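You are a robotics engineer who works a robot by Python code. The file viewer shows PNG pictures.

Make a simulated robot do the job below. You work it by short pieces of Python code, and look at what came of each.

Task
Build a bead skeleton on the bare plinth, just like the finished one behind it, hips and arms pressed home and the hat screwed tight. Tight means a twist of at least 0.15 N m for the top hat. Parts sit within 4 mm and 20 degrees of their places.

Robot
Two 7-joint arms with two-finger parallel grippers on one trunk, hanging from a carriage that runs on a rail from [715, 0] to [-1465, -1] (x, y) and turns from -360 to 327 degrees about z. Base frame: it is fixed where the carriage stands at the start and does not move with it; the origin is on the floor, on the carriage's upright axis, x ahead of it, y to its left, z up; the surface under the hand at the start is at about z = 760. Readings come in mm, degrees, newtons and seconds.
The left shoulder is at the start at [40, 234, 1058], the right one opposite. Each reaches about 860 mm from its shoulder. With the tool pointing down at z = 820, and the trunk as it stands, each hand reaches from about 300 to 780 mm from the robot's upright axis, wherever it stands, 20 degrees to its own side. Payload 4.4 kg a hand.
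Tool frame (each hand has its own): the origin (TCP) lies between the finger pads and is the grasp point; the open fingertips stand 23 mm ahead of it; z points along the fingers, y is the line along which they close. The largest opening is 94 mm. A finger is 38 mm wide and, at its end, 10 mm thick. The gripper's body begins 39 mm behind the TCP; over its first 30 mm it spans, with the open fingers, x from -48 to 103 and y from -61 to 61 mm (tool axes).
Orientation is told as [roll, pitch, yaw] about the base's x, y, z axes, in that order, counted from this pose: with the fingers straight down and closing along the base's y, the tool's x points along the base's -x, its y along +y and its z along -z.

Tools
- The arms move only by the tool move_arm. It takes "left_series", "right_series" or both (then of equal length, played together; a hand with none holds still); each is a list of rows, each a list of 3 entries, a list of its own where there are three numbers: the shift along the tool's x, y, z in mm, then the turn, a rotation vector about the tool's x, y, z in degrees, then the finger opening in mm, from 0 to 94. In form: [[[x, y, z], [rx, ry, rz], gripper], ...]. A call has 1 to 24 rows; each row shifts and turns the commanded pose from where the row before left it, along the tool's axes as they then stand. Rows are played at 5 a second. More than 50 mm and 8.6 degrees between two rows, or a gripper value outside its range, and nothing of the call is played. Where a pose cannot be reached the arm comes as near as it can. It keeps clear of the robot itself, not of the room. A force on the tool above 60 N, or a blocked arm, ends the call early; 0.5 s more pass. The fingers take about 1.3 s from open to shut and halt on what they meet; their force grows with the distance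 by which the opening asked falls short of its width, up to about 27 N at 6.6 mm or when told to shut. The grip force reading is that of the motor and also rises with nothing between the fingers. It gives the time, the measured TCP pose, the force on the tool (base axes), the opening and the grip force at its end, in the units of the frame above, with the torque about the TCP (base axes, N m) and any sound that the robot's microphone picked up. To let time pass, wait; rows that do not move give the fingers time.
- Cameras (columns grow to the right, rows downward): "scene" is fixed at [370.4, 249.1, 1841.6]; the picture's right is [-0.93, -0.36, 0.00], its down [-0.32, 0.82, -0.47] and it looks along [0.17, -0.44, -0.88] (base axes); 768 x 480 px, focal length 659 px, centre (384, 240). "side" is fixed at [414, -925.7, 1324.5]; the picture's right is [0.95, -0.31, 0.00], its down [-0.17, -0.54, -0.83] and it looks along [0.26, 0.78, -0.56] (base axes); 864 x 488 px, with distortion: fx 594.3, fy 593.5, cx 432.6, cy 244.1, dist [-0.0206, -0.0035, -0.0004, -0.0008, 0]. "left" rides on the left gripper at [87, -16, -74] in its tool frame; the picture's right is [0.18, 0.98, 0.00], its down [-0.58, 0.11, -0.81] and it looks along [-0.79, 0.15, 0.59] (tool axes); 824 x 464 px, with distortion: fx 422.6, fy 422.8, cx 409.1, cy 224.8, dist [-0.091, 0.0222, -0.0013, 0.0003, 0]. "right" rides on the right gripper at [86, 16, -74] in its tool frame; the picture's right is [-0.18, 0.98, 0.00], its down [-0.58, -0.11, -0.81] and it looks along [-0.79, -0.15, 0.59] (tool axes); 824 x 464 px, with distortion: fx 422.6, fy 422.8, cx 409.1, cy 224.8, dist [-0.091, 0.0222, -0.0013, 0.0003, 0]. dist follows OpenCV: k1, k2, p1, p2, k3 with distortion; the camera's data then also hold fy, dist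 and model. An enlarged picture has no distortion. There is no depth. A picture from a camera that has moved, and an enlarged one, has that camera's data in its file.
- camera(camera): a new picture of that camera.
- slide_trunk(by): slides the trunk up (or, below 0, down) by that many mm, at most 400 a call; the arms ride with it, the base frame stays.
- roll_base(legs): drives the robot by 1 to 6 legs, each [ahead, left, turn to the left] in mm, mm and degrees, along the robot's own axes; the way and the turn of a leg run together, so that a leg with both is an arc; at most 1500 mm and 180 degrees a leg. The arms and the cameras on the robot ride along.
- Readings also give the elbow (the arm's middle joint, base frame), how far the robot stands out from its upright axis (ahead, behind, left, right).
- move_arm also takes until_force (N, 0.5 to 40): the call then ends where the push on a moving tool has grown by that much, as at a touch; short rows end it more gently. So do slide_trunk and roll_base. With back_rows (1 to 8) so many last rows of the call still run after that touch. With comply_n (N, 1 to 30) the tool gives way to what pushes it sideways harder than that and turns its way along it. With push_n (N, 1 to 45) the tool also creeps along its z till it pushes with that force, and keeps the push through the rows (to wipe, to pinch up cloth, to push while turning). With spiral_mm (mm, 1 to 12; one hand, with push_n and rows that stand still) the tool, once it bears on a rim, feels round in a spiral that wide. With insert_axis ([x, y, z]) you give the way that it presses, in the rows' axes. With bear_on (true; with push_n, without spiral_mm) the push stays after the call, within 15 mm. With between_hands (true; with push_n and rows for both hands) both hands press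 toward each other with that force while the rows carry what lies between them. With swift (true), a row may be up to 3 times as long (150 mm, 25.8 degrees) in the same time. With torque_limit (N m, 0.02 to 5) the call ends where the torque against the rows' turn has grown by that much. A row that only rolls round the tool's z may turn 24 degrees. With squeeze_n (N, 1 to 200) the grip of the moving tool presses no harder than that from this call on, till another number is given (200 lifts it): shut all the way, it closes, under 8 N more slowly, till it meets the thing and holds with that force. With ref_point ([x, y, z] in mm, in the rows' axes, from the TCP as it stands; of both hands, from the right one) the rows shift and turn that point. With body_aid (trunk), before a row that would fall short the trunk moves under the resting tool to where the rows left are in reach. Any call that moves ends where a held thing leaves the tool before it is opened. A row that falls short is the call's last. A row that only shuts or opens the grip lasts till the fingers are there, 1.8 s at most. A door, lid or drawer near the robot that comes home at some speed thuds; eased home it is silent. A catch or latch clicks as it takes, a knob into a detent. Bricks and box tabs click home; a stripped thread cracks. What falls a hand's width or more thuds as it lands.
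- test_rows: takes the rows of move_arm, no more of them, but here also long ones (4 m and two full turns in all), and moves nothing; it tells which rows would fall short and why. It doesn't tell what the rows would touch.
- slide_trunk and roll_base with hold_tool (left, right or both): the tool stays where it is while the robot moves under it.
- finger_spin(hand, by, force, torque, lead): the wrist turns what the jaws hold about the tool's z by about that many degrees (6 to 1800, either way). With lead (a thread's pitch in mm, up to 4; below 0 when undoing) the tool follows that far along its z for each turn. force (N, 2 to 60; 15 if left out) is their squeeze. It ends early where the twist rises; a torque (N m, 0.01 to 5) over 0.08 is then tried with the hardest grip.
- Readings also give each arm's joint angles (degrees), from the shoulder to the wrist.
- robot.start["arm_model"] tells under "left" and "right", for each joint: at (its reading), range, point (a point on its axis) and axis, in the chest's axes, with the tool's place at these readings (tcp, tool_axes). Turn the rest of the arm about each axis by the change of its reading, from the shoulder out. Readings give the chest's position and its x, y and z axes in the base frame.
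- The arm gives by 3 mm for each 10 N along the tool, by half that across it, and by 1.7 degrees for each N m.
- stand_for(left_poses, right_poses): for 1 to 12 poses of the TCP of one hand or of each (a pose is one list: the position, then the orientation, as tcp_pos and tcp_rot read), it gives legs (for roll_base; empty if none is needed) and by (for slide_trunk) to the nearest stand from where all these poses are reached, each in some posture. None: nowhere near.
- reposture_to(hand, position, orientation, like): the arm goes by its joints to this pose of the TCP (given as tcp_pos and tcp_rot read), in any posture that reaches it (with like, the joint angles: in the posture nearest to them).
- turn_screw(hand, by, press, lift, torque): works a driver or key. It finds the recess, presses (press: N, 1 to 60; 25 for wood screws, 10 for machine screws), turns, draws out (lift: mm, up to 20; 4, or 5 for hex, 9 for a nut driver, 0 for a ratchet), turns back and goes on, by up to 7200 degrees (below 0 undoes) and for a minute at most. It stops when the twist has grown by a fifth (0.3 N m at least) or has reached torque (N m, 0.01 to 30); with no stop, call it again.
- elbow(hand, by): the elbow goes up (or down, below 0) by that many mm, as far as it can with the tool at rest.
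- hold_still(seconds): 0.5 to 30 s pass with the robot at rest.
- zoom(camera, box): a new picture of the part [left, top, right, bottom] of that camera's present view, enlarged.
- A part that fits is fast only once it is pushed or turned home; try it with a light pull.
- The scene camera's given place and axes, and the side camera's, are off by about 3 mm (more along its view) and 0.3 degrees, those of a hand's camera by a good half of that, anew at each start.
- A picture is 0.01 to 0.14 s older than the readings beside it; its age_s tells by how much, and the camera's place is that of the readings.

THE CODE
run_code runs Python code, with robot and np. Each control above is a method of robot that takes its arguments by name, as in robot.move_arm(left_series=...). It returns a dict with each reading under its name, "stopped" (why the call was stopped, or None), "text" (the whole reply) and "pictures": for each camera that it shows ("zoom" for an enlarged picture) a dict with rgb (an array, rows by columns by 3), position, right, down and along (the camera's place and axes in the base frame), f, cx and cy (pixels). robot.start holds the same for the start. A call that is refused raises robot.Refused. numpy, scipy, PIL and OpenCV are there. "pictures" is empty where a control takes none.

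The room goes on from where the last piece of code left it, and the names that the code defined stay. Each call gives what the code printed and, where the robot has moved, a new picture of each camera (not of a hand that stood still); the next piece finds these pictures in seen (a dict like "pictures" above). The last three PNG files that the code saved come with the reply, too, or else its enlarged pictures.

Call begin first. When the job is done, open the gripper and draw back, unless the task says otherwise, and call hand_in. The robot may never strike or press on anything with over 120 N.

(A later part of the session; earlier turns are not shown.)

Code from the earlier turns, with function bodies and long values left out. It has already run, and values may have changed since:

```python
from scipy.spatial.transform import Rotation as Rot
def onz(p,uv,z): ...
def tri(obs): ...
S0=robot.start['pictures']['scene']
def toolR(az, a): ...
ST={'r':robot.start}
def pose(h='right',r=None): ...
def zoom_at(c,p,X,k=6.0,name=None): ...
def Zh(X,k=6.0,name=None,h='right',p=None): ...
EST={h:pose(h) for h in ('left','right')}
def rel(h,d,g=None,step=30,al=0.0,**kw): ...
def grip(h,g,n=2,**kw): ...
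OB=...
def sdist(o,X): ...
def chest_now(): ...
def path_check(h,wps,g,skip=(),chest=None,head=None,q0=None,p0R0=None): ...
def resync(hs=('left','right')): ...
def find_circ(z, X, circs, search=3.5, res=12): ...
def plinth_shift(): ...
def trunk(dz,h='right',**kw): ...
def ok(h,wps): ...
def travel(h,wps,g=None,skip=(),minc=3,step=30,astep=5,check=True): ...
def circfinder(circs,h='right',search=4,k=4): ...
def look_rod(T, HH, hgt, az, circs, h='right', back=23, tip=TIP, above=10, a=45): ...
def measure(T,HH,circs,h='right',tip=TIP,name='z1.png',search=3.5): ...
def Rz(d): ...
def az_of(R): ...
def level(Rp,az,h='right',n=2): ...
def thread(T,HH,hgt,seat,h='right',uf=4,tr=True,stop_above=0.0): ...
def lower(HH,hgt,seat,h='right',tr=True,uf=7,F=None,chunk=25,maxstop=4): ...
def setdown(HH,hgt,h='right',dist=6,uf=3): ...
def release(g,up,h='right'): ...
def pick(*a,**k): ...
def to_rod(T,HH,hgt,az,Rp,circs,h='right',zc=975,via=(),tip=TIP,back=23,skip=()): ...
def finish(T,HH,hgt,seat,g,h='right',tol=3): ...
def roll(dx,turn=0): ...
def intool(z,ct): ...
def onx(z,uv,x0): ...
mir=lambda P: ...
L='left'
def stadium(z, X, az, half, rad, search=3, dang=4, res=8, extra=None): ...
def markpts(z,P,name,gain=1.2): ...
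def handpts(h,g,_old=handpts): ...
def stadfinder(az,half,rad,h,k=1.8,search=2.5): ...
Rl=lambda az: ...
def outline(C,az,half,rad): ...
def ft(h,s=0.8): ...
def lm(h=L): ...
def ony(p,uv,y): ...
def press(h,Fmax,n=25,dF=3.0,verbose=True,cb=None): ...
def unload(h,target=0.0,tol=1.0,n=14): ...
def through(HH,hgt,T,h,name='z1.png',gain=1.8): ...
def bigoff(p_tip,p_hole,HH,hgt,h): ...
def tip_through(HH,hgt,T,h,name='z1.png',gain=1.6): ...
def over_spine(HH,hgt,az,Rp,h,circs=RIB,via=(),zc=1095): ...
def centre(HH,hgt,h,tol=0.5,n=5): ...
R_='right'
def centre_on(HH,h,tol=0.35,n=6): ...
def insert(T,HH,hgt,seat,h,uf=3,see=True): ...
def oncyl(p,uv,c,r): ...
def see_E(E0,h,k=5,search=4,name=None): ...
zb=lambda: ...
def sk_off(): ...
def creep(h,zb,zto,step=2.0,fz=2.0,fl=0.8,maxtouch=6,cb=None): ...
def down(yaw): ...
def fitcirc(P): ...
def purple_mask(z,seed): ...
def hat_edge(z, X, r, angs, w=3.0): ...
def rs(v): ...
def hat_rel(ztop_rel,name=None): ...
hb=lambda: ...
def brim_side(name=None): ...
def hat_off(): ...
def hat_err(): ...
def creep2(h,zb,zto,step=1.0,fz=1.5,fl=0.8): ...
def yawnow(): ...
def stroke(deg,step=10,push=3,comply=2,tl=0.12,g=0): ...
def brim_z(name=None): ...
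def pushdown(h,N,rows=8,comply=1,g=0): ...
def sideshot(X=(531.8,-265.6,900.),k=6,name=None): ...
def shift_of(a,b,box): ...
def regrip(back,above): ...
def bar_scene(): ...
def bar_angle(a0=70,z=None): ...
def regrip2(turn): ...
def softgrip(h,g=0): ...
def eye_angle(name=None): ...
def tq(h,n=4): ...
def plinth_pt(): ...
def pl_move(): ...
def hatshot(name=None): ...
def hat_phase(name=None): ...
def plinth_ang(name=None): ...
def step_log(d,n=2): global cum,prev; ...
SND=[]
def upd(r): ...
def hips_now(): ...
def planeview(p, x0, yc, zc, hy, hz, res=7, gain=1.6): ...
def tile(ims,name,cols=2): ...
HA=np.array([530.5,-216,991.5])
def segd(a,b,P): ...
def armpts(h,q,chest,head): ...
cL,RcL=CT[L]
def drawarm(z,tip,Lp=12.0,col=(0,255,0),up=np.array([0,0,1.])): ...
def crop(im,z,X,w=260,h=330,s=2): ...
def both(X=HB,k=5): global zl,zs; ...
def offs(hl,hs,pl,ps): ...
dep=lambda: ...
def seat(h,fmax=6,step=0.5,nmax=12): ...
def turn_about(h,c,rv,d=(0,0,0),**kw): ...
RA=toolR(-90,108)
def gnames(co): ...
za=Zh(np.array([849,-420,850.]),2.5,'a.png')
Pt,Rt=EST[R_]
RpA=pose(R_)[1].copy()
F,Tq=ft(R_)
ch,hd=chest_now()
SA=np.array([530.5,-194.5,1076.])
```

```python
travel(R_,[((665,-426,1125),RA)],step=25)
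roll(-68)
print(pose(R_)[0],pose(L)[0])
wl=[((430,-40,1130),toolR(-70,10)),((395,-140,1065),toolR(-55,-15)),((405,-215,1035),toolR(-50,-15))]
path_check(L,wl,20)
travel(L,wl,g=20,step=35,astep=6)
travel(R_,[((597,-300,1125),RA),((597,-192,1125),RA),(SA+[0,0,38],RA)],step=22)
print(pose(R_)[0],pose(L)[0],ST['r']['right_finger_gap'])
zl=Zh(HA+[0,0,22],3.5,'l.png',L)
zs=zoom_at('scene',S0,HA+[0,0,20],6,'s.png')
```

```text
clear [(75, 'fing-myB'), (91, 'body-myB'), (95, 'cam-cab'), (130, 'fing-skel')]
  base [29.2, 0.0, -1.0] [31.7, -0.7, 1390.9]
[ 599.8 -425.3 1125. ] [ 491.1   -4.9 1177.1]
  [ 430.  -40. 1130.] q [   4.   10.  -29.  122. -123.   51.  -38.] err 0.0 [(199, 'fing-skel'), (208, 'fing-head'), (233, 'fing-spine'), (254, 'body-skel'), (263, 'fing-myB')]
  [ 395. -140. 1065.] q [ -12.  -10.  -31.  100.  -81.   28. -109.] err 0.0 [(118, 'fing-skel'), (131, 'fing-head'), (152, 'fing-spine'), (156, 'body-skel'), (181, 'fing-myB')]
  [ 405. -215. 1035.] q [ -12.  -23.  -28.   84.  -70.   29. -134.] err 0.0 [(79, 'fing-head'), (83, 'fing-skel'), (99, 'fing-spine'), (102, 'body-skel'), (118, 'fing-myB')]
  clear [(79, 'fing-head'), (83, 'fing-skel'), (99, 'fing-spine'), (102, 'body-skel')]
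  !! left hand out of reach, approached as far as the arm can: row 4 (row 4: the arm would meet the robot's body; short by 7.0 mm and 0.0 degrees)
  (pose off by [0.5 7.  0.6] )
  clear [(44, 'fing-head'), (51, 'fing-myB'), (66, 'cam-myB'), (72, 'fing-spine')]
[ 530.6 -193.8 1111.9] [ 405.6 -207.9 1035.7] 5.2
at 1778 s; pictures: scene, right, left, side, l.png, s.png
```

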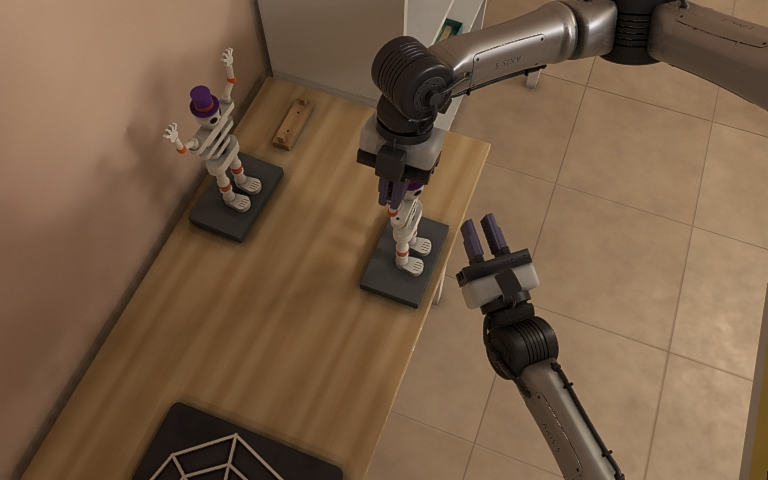

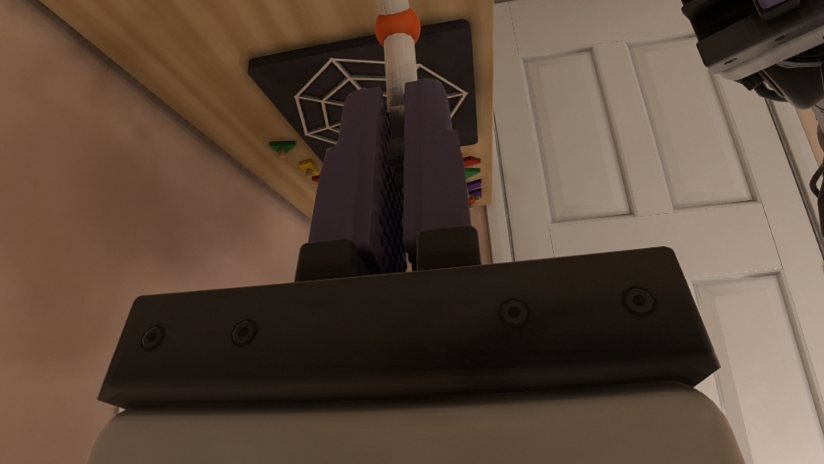

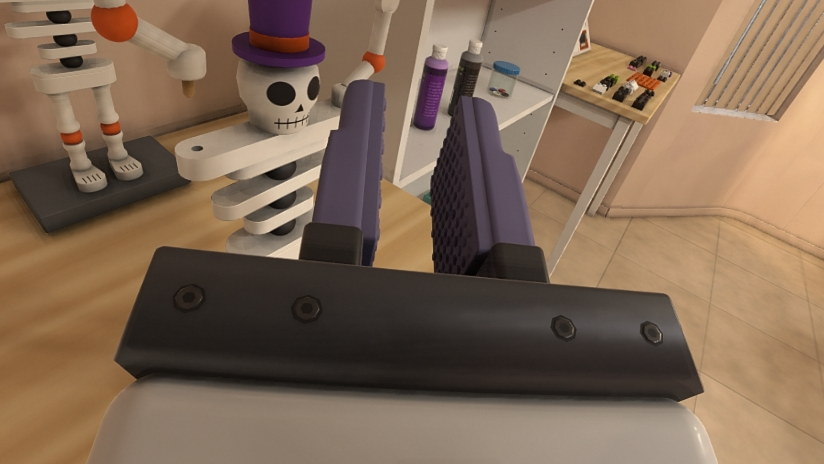

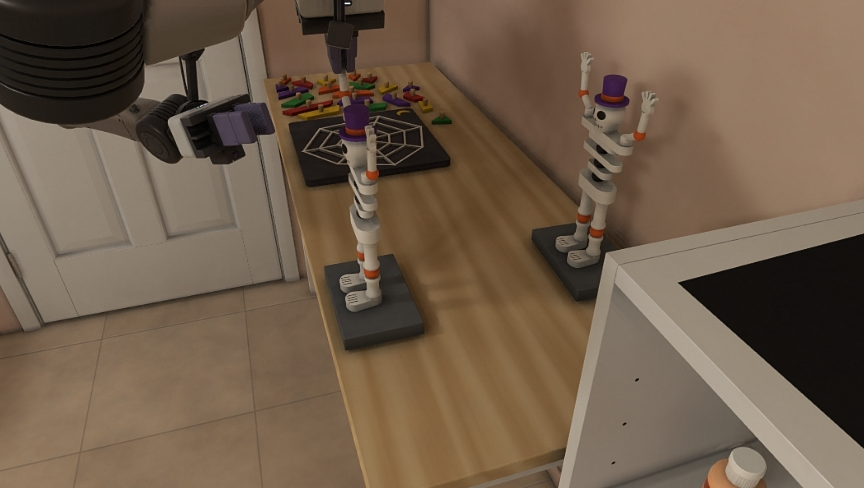

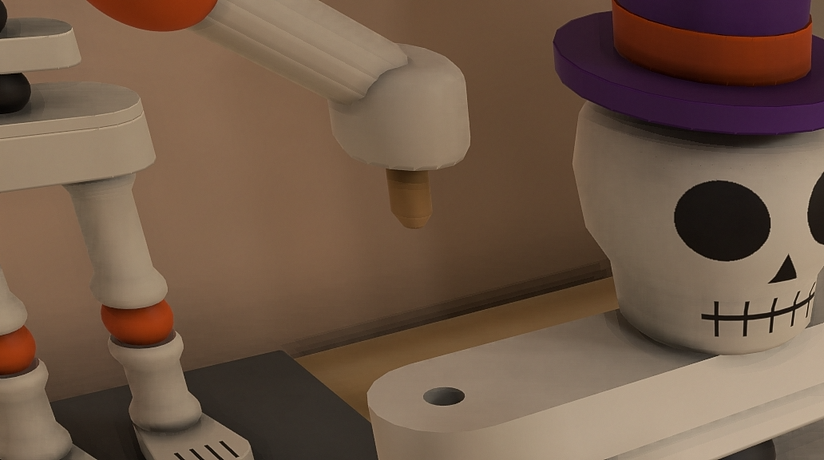

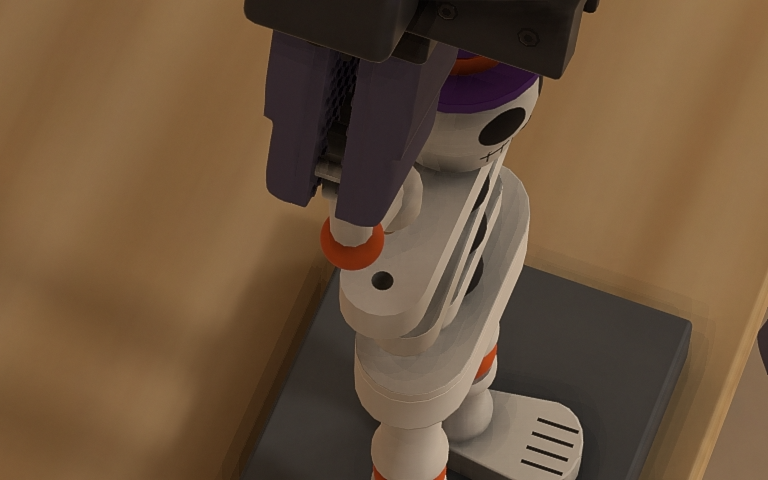

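```python
resync([L]);zl1=Zh(HA+[0,0,22],3.5,'l1.png',L)
V1=(EST[L][0].copy(),EST[L][1].copy())
R2=toolR(-60,-15);c2=HA+np.array([8,185,105]);P2=c2-R2@cL
v=(R2@RcL).T@(HA+[0,0,10]-c2);print(P2,409+422*v[0]/v[2],225+422*v[1]/v[2])
wl=[((430,-110,1040),toolR(-55,-15)),((520,-85,1040),R2),(P2,R2)]
path_check(L,wl,20)
travel(L,wl,g=20,step=35,astep=6)
zl2=Zh(HA+[0,0,22],3.5,'l2.png',L)
```

```text
[ 571.76 -123.02 1031.55] 568.5832190490288 193.2561282236212
  [ 430. -110. 1040.] q [   4.    8.  -47.   95.  -19.   15. -152.] err 0.0 [(78, 'fing-skel'), (93, 'fing-head'), (114, 'fing-spine'), (116, 'body-skel'), (142, 'fing-myB')]
  [ 520.  -85. 1040.] q [  18.   11.  -49.   82.  -15.   22. -143.] err 0.0 [(88, 'fing-skel'), (122, 'fing-head'), (132, 'body-skel'), (141, 'fing-spine'), (170, 'wrist-web')]
  [ 572. -123. 1032.] q [  26.    3.  -49.   66.  -15.   28. -143.] err 0.0 [(57, 'fing-skel'), (83, 'body-skel'), (91, 'fing-head'), (111, 'fing-spine'), (122, 'body-head')]
  clear [(57, 'fing-skel'), (83, 'body-skel'), (88, 'fing-head'), (108, 'fing-spine')]
at 1782 s; pictures: scene, left, side, l1.png, l2.png
```

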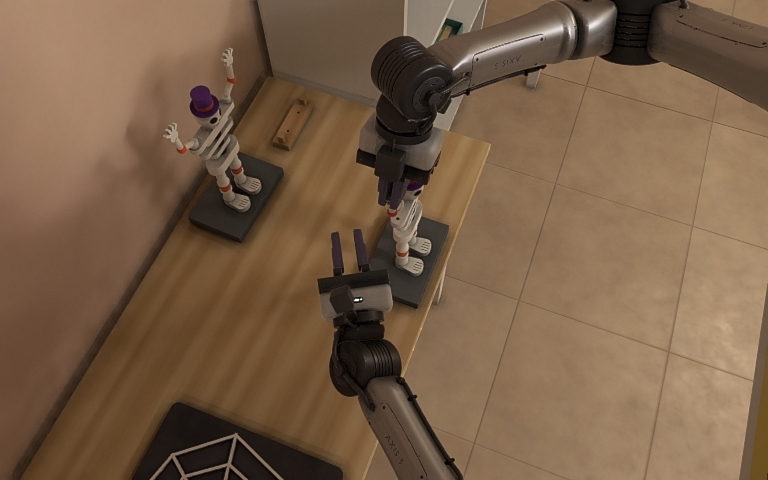

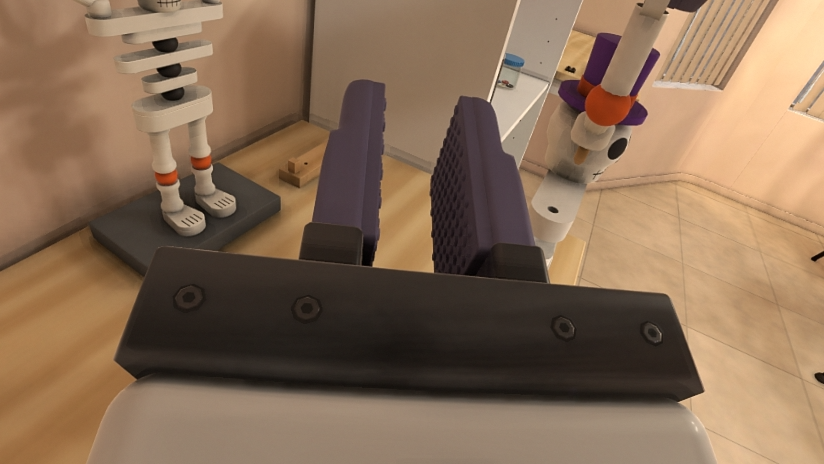

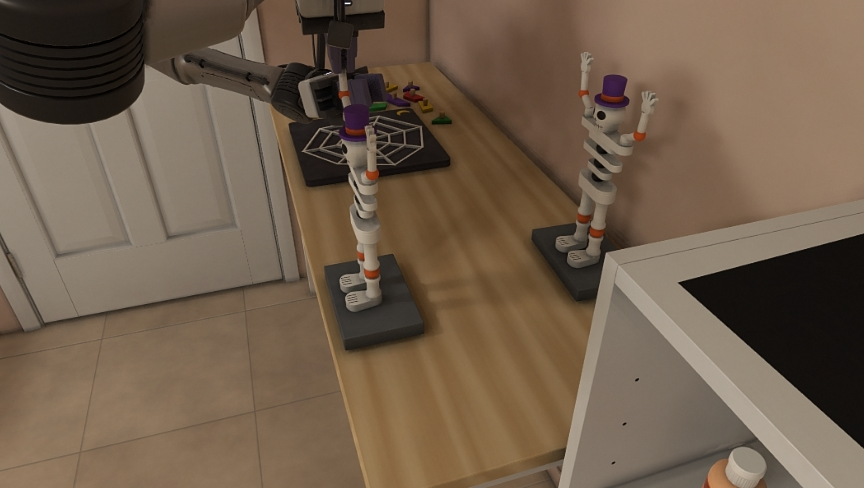

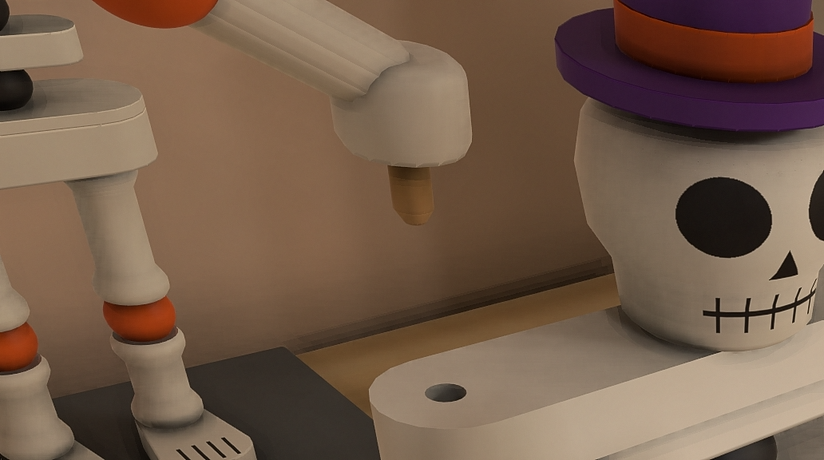

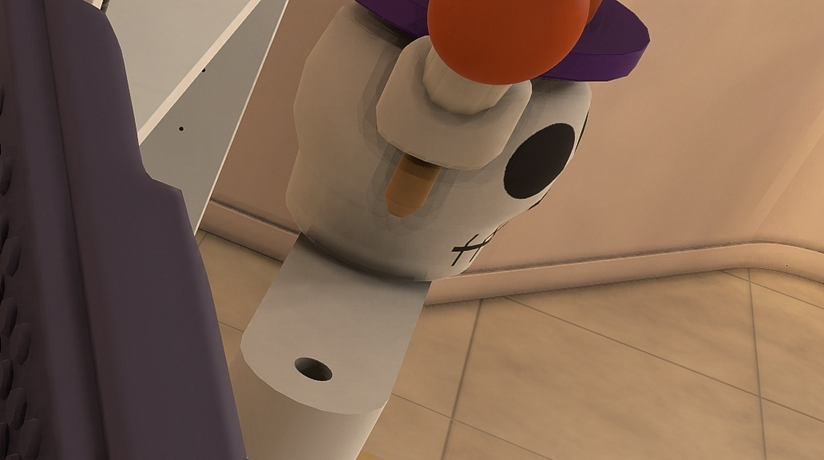

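```python
zl,zs=zl1,zl2
d=offs((445.7,393),(313.3,369.3),(415.3,222.5),(398,212.5))
Xp,_=tri([(zl1,(415.3,222.5)),(zl2,(398,212.5))])
tile([crop(drawarm(zl1,onz(zl1,(415.3,222.5),Xp[2]),9),zl1,Xp+[0,0,12]),crop(drawarm(zl2,onz(zl2,(398,212.5),Xp[2]),9),zl2,Xp+[0,0,12])],'ov.png')
print(Rot.from_matrix(pose(R_)[1]@RpA.T).as_rotvec(degrees=True))
rel(R_,[-d[0],-d[1],0],pad=2)
trunk(-(d[2]-4),R_,until_force=3.5);print(pose(R_)[0],ft(R_))
zl2=Zh(HA+[0,0,6],5,'l2.png',L)
V2=(EST[L][0].copy(),EST[L][1].copy())
dz_=V2[0][2]-P2[2]
travel(L,[((520,-85,1040+dz_),R2),((430,-110,1040+dz_),toolR(-55,-15)),((408,-190,1035+dz_),toolR(-50,-15))],step=35)
zl1=Zh(HA+[0,0,6],5,'l1.png',L)
```

```text
[ 532.54 -216.23  989.19] [0.52, 0.52] [0.61, 0.61] peg-hole [-0.84  0.99 26.92]
[ 0.3  -0.1  -0.13]
[ 531.1 -194.9 1089. ] (array([ 0.16, -0.01,  0.01]), array([-0.01, -0.01,  0.  ]))
  clear [(59, 'fing-skel'), (89, 'fing-head'), (97, 'body-skel'), (109, 'fing-spine')]
at 1789 s; pictures: scene, right, left, side, ov.png, l2.png, l1.png
```

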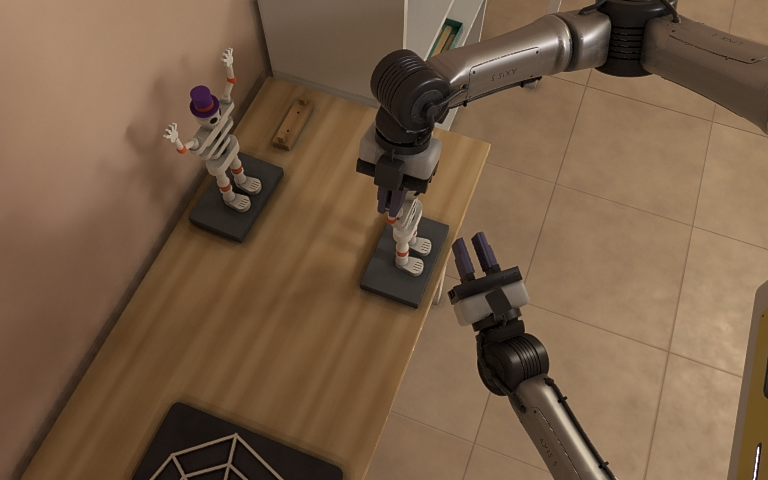

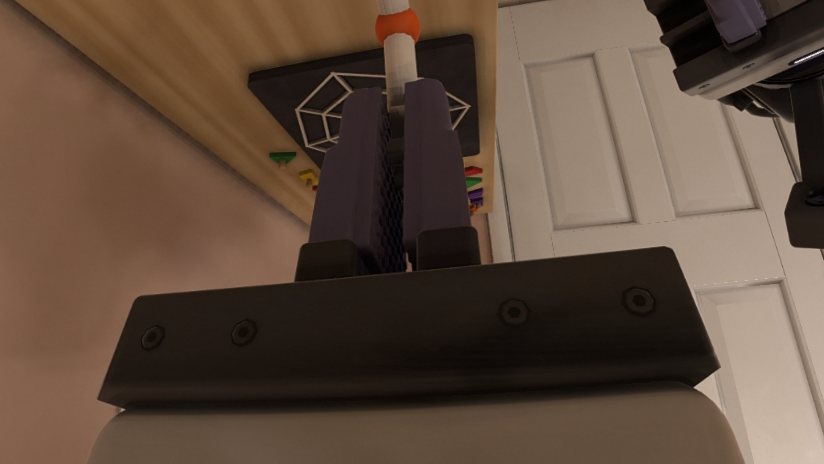

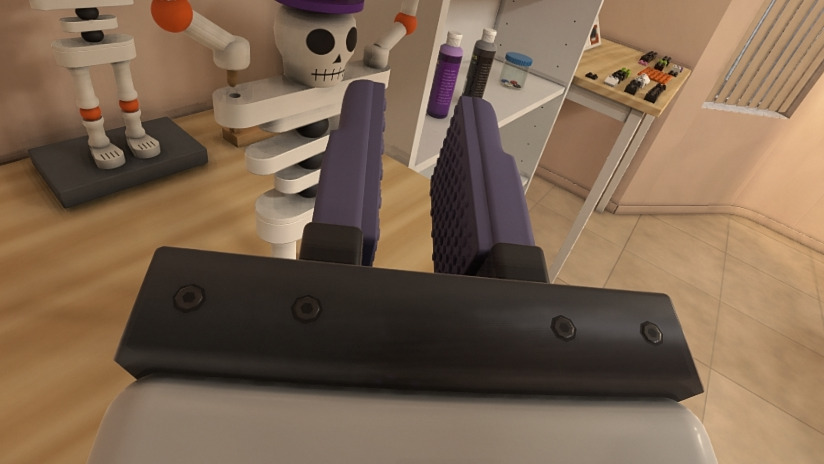

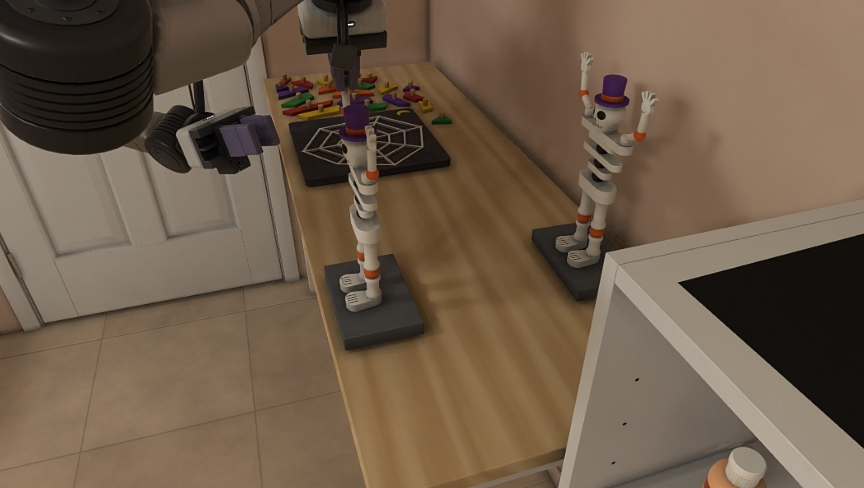

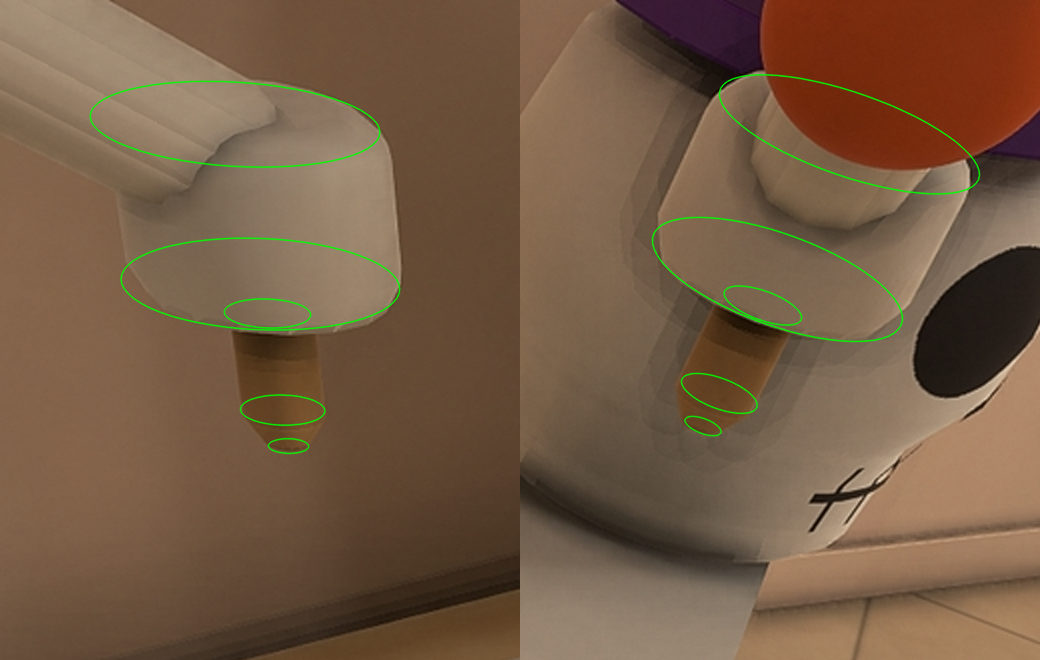

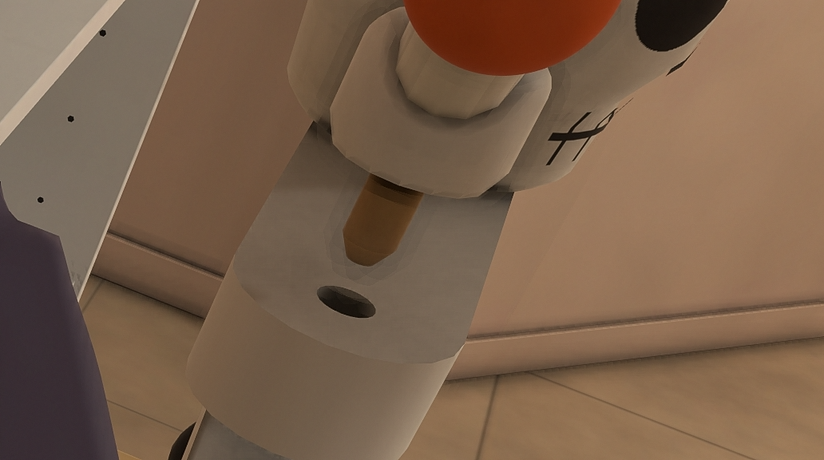

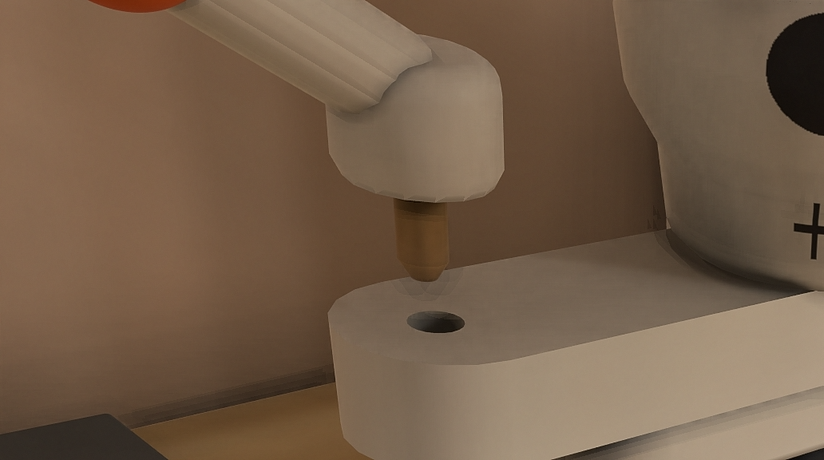

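```python
zl,zs=zl1,zl2
d=offs((435.7,322),(346,302),(425.5,277),(362,259))
pegoffA=np.array([0,-21.5,-84.4])
z_tip0=EST[R_][0][2]-d[2];zbefore=EST[R_][0][2]
turn_about(R_,EST[R_][0]+pegoffA+[0,0,-9],[-1.1,0,0],[-d[0],-d[1],0])
z_tip0+=EST[R_][0][2]-zbefore
trunk(-2,R_,until_force=3.5);print(pose(R_)[0],ft(R_),dep())
zl1=Zh(HA+[0,0,6],5,'l1.png',L)
dz_=EST[L][0][2]-1035
travel(L,[((430,-110,1040+dz_),toolR(-55,-15)),((520,-85,1040+dz_),R2),(P2+[0,0,dz_],R2)],step=35)
zl2=Zh(HA+[0,0,6],5,'l2.png',L)
```

```text
[ 532.12 -217.94  988.17] [0.56, 0.56] [0.56, 0.56] peg-hole [0.43 0.44 4.72]
[ 531.4 -192.3 1086.6] (array([-0.22, -0.31, -0.09]), array([0.  , 0.03, 0.04])) 2.721531096114404
  clear [(51, 'fing-skel'), (83, 'body-skel'), (91, 'fing-head'), (111, 'fing-spine')]
at 1795 s; pictures: scene, left, side, l1.png, l2.png
```

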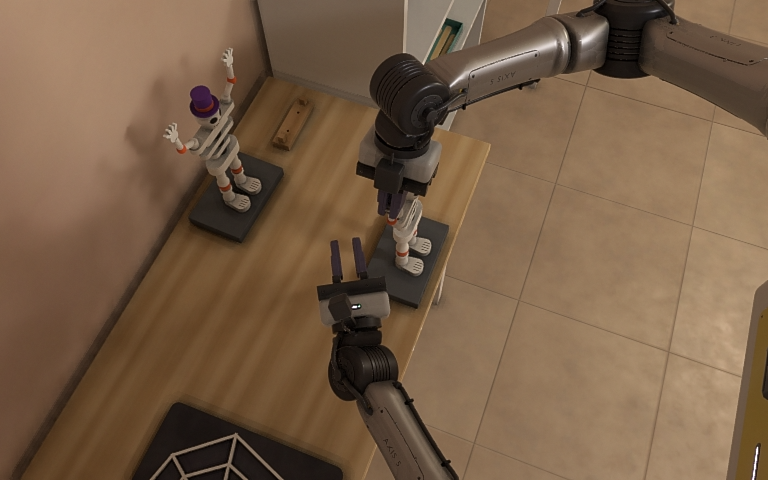

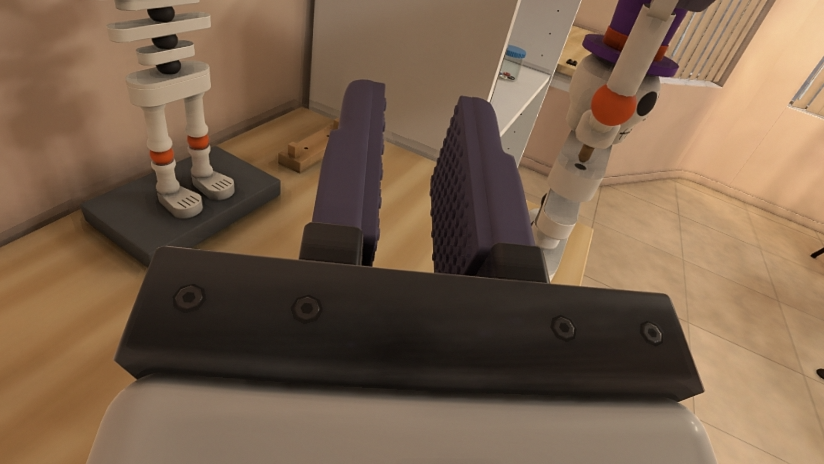

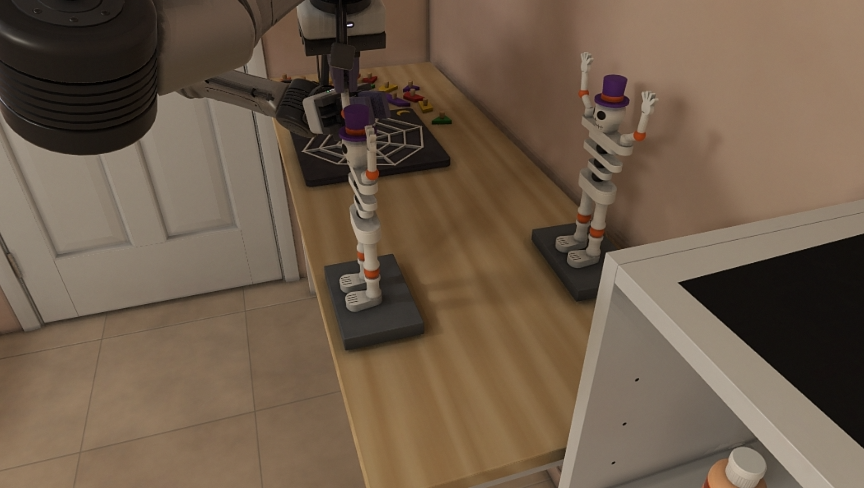

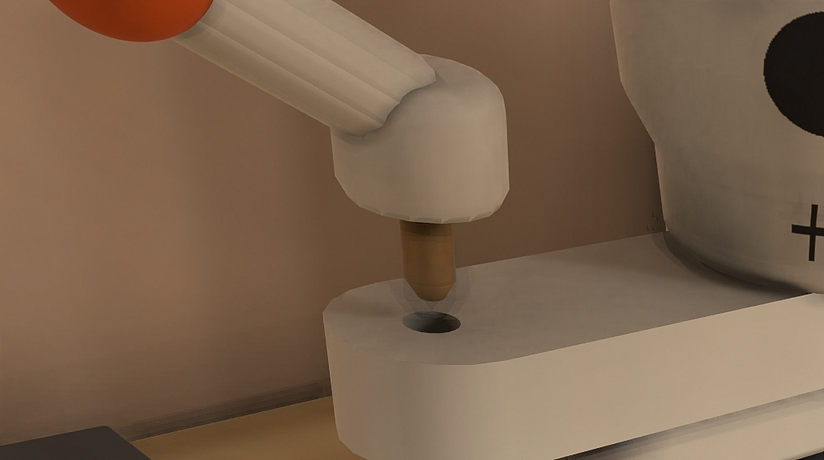

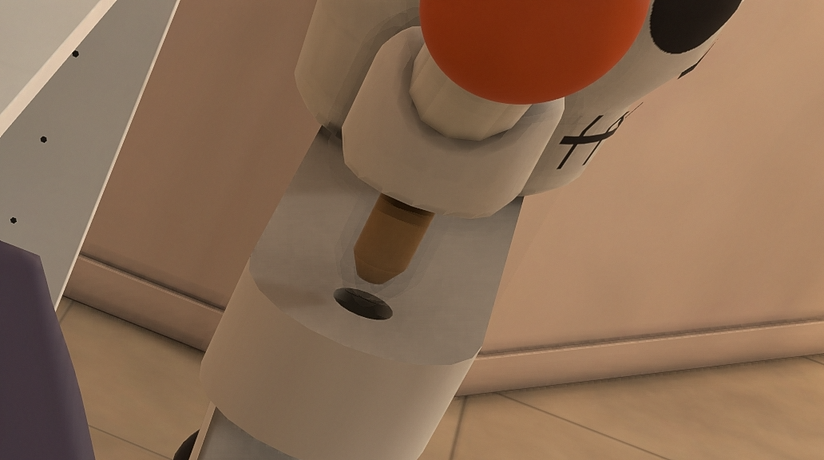

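```python
zl,zs=zl1,zl2
d=offs((431.7,322.3),(363.3,304),(431.5,296),(374,277))
travel(L,[((520,-85,1040+dz_),R2),((430,-110,1040+dz_),toolR(-55,-15)),((408,-190,1040+dz_),toolR(-50,-15))],step=35)
z_tip0=EST[R_][0][2]-d[2]
if np.hypot(d[0],d[1])>0.45: rel(R_,[-d[0],-d[1],0],pad=2)
creep2(R_,dep,-7.5,1.0,fz=1.5)
print(SND,hips_now());zl1=Zh(HA+[0,0,6],5,'l1.png',L)
```

```text
[ 530.64 -216.41  989.2 ] [0.73, 0.73] [0.75, 0.75] peg-hole [ 0.22 -0.37  2.63]
  clear [(59, 'fing-skel'), (89, 'fing-head'), (97, 'body-skel'), (109, 'fing-spine')]
  bottom 1.6 [-0.29  0.11  0.26] [-0.01  0.    0.01] 
  bottom 0.6 [ 0.07 -0.33 -0.23] [0.02 0.02 0.  ] 
  !! heard: snap
  bottom -0.4 [-0.04  0.15 -0.03] [ 0.01  0.04 -0.04] 
  bottom -1.4 [ 0.04  0.39 -0.11] [0.02 0.02 0.  ] 
  bottom -2.4 [ 0.16 -0.18 -0.19] [ 0.04  0.01 -0.01] 
  bottom -3.4 [-0.05  0.6   0.04] [ 0.01  0.01 -0.03] 
  bottom -4.4 [0.28 0.01 0.07] [0.04 0.   0.01] 
  bottom -5.4 [ 0.17 -0.04  0.13] [0.   0.01 0.02] 
  bottom -6.4 [0.   0.51 0.04] [ 0.01  0.02 -0.01] 
  bottom -7.4 [ 0.18  0.14 -0.3 ] [ 0.03 -0.01 -0.01] 
[(1684.7, 'heard: snap, pop'), (1802.2, 'heard: snap')] [-0.58 -0.61]
at 1812 s; pictures: scene, right, left, side, l1.png
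```

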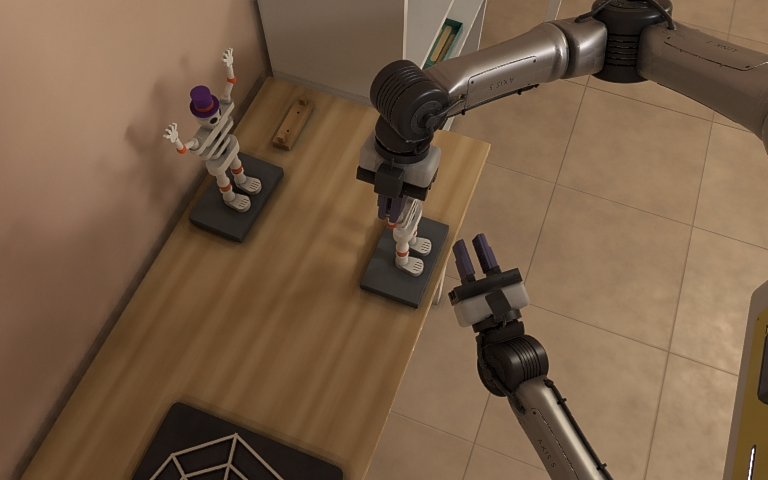

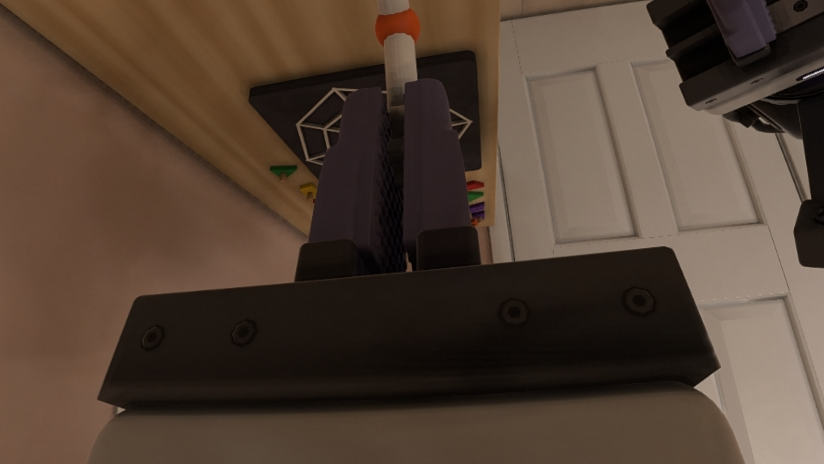

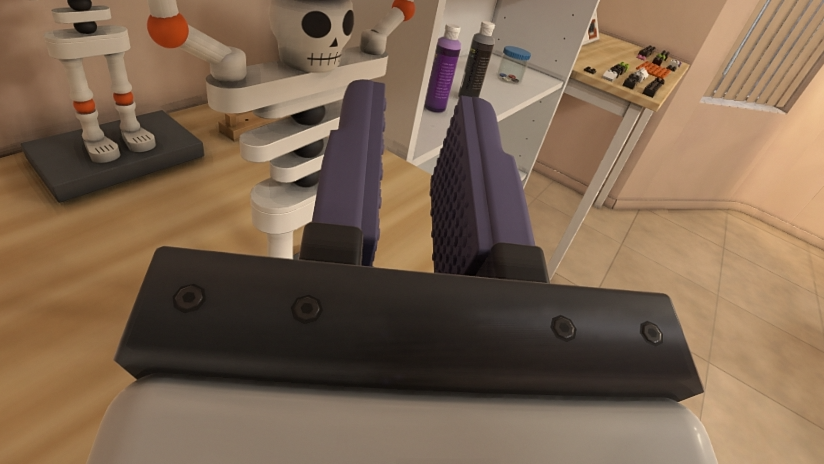

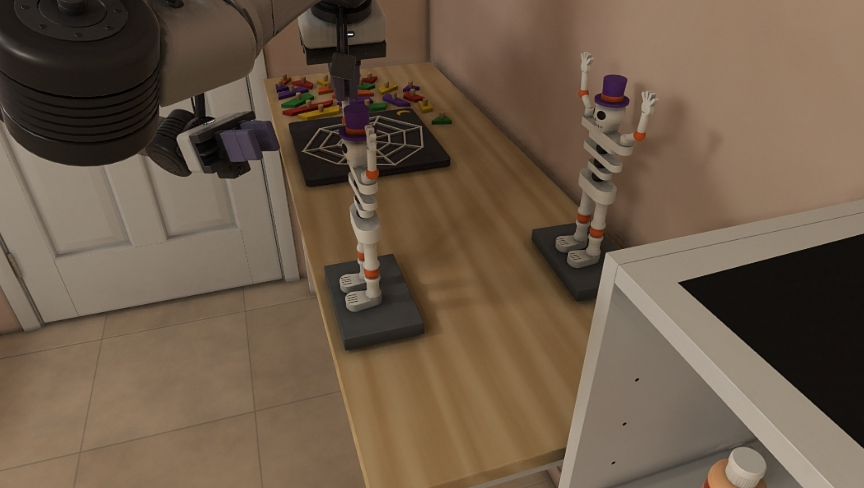

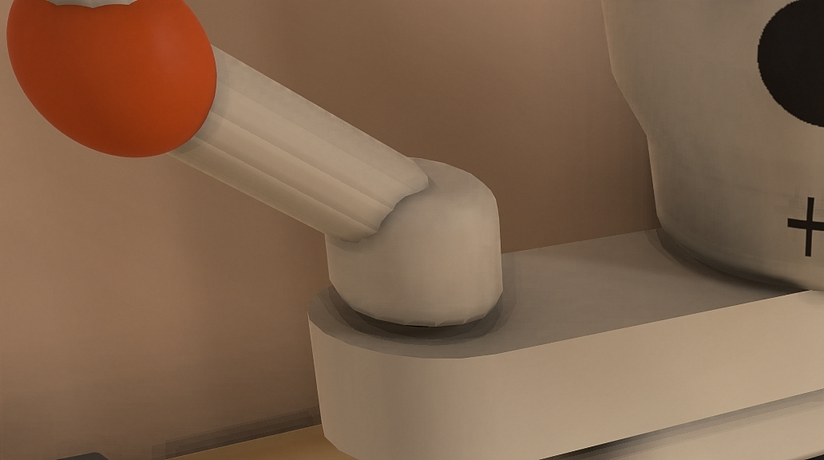

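```python
upd(robot.move_arm(right_series=[[[0,0,0],[0,0,0],0]]*4,squeeze_n=2))
print(ft(R_,0.8),ST['r']['right_finger_gap'],ST['r']['right_grasp_force'],hips_now())
seat(R_,2.5,0.4,9)
print(SND,ST['r']['right_finger_gap']);zl1=Zh(HA+[0,0,6],5,'l1.png',L)
```

```text
(array([ 0.21, -0.13, -0.09]), array([-0.05, -0.05, -0.03])) 5.7 2.2 [-0.59 -0.61]
  depth -7.8 [-0.03 -0.04 -0.26] [-0.01  0.01  0.01] [-0.59 -0.61]
  depth -8.2 [-0.23 -0.02  0.  ] [ 0.   -0.02 -0.02] [-0.59 -0.6 ]
  depth -8.6 [-0.22 -0.12 -0.22] [0.05 0.01 0.03] [-0.58 -0.61]
  depth -9.0 [0.05 0.21 0.24] [0.   0.01 0.02] [-0.58 -0.61]
  !! heard: snap
  depth -9.4 [-0.23  2.05  0.94] [ 0.01  0.01 -0.01] [-0.58 -0.6 ]
[(1684.7, 'heard: snap, pop'), (1802.2, 'heard: snap'), (1819.0, 'heard: snap')] 5.7
at 1820 s; pictures: scene, side, l1.png
```

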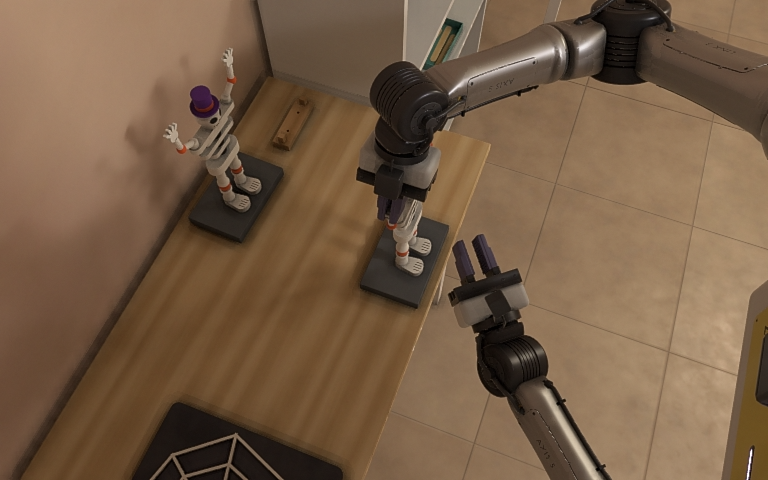

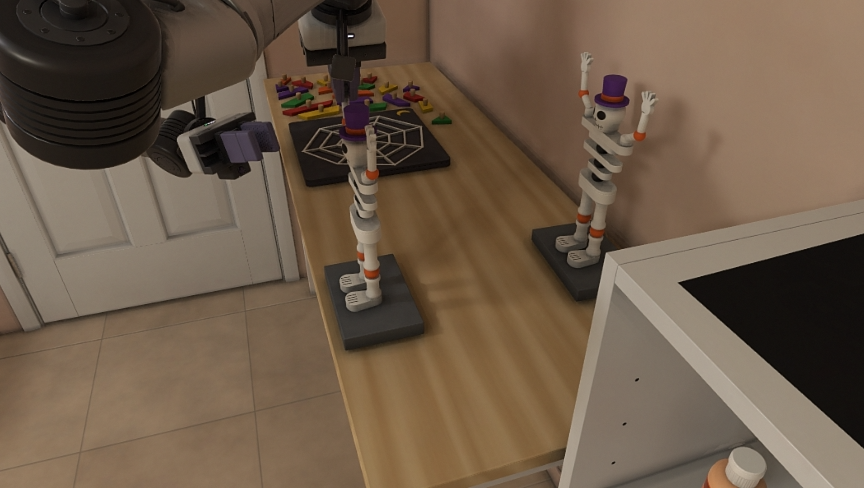

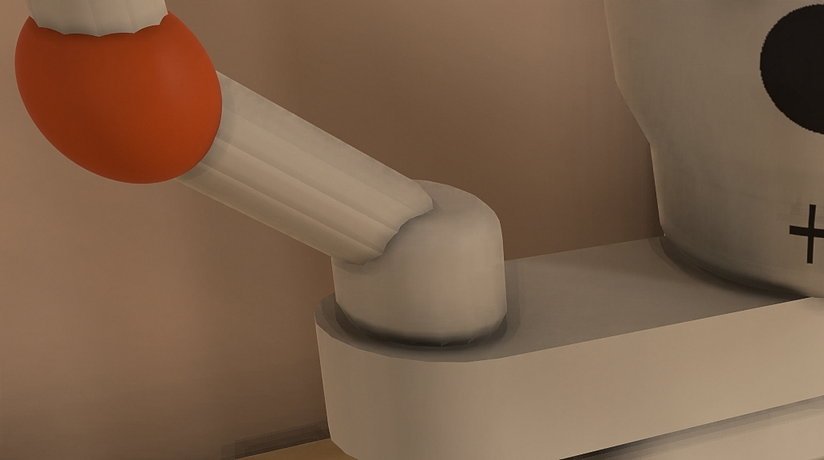

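```python
rel(R_,[0,0.5,0],pad=1);print(ft(R_,0.6),hips_now())
zb0=Zh(HA+[0,0,6],5,None,L)
for i in range(7):
    trunk(0.4,R_,until_force=4);F,Tq=ft(R_,0.8);print(F,Tq,hips_now())
    if F[2]<-1.5: break
zl1=Zh(HA+[0,0,6],5,'l1.png',L)
print(SND)
```

```text
(array([0.37, 1.9 , 0.86]), array([ 0.03,  0.01, -0.03])) [-0.58 -0.59]
[0.17 1.98 1.03] [0.02 0.01 0.  ] [-0.57 -0.59]
  !! heard: pop
[-0.05 -0.49 -1.72] [-0.01  0.    0.  ] [-0.51 -0.37]
[(1684.7, 'heard: snap, pop'), (1802.2, 'heard: snap'), (1819.0, 'heard: snap'), (1822.5, 'heard: pop')]
at 1823 s; pictures: scene, side, l1.png
```

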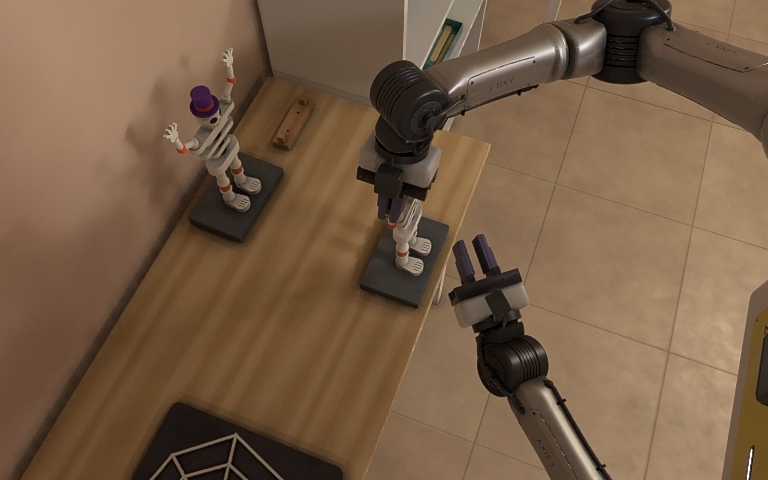

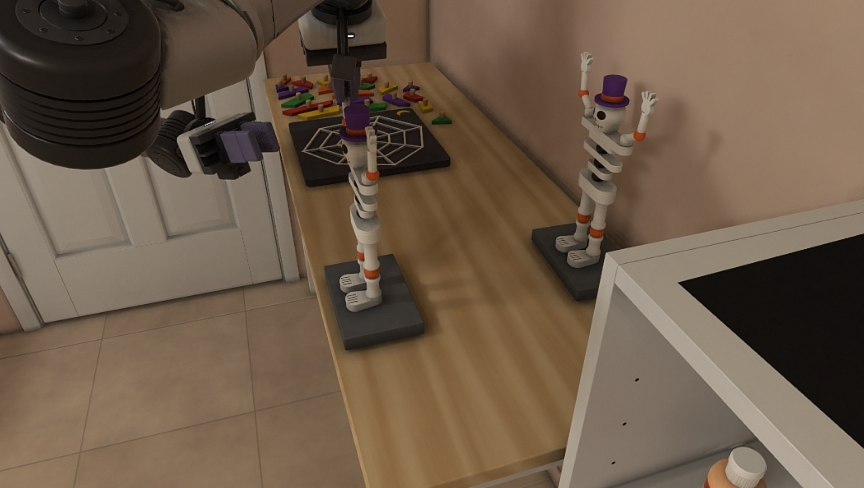

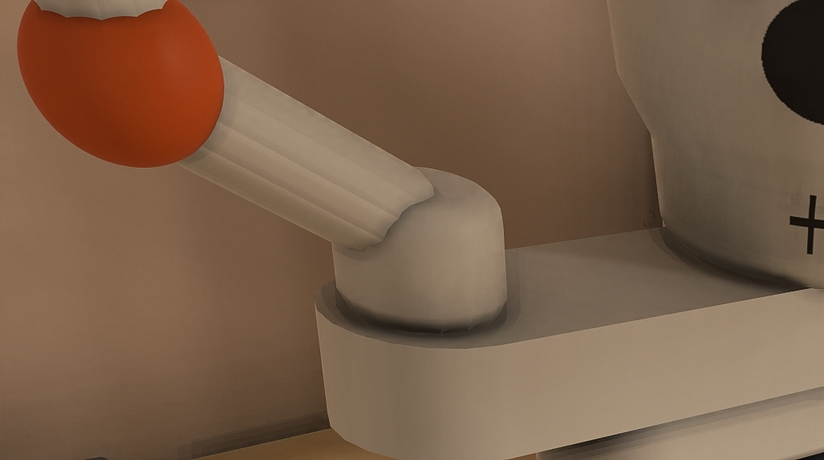

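```python
seat(R_,1.8,0.4,8)
print(SND[-2:],ST['r']['right_finger_gap']);zl1=Zh(HA+[0,0,6],5,'l1.png',L)
```

```text
depth -9.0 [-0.34 -0.28 -0.58] [0.01 0.   0.01] [-0.5  -0.34]
  depth -9.4 [-0.43  0.1  -0.67] [-0.03  0.02  0.02] [-0.5  -0.28]
  depth -9.8 [-0.19  0.23  0.19] [ 0.03  0.03 -0.01] [-0.49 -0.18]
  depth -10.2 [0.24 0.82 1.83] [ 0.01  0.01 -0.02] [-0.5  -0.13]
[(1819.0, 'heard: snap'), (1822.5, 'heard: pop')] 5.7
at 1828 s; pictures: scene, side, l1.png
```

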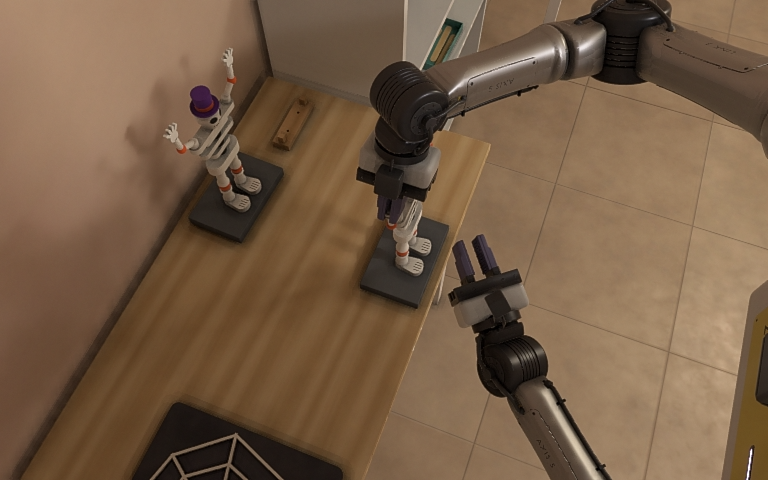

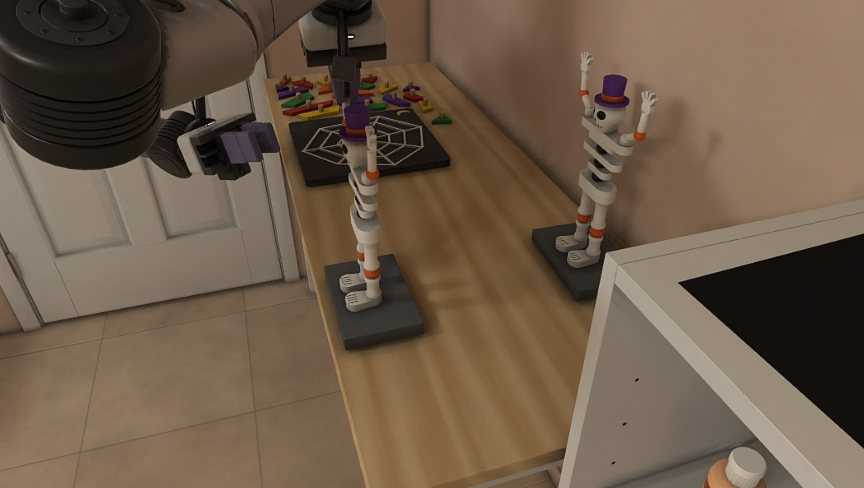

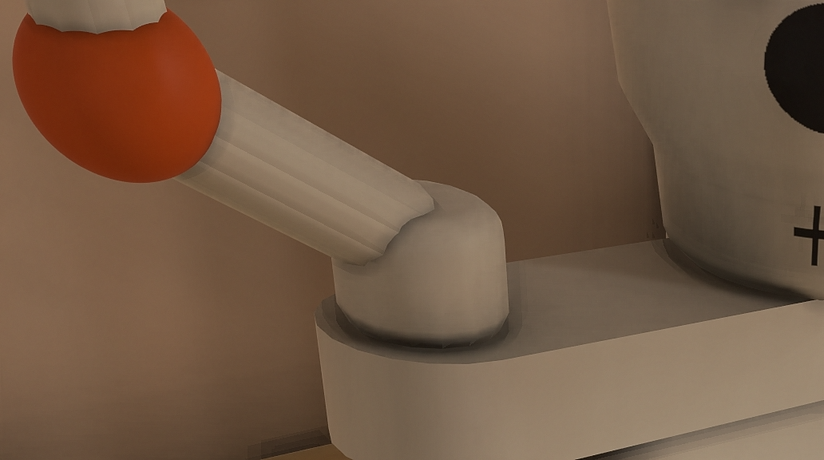

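```python
trunk(0.4,R_);print(ft(R_,0.6),hips_now())
for g in (9,14): grip(R_,g,3)
print(ft(R_,2.0),hips_now(),SND[-2:])
zl1=Zh(HA+[0,0,6],5,'l1.png',L)
```

```text
(array([-0.22,  0.32,  0.74]), array([-0.02,  0.02, -0.02])) [-0.5  -0.15]
(array([-0.12,  0.02,  0.  ]), array([ 0.01, -0.04, -0.01])) [-0.52 -0.26] [(1819.0, 'heard: snap'), (1822.5, 'heard: pop')]
at 1834 s; pictures: scene, right, side, l1.png
```

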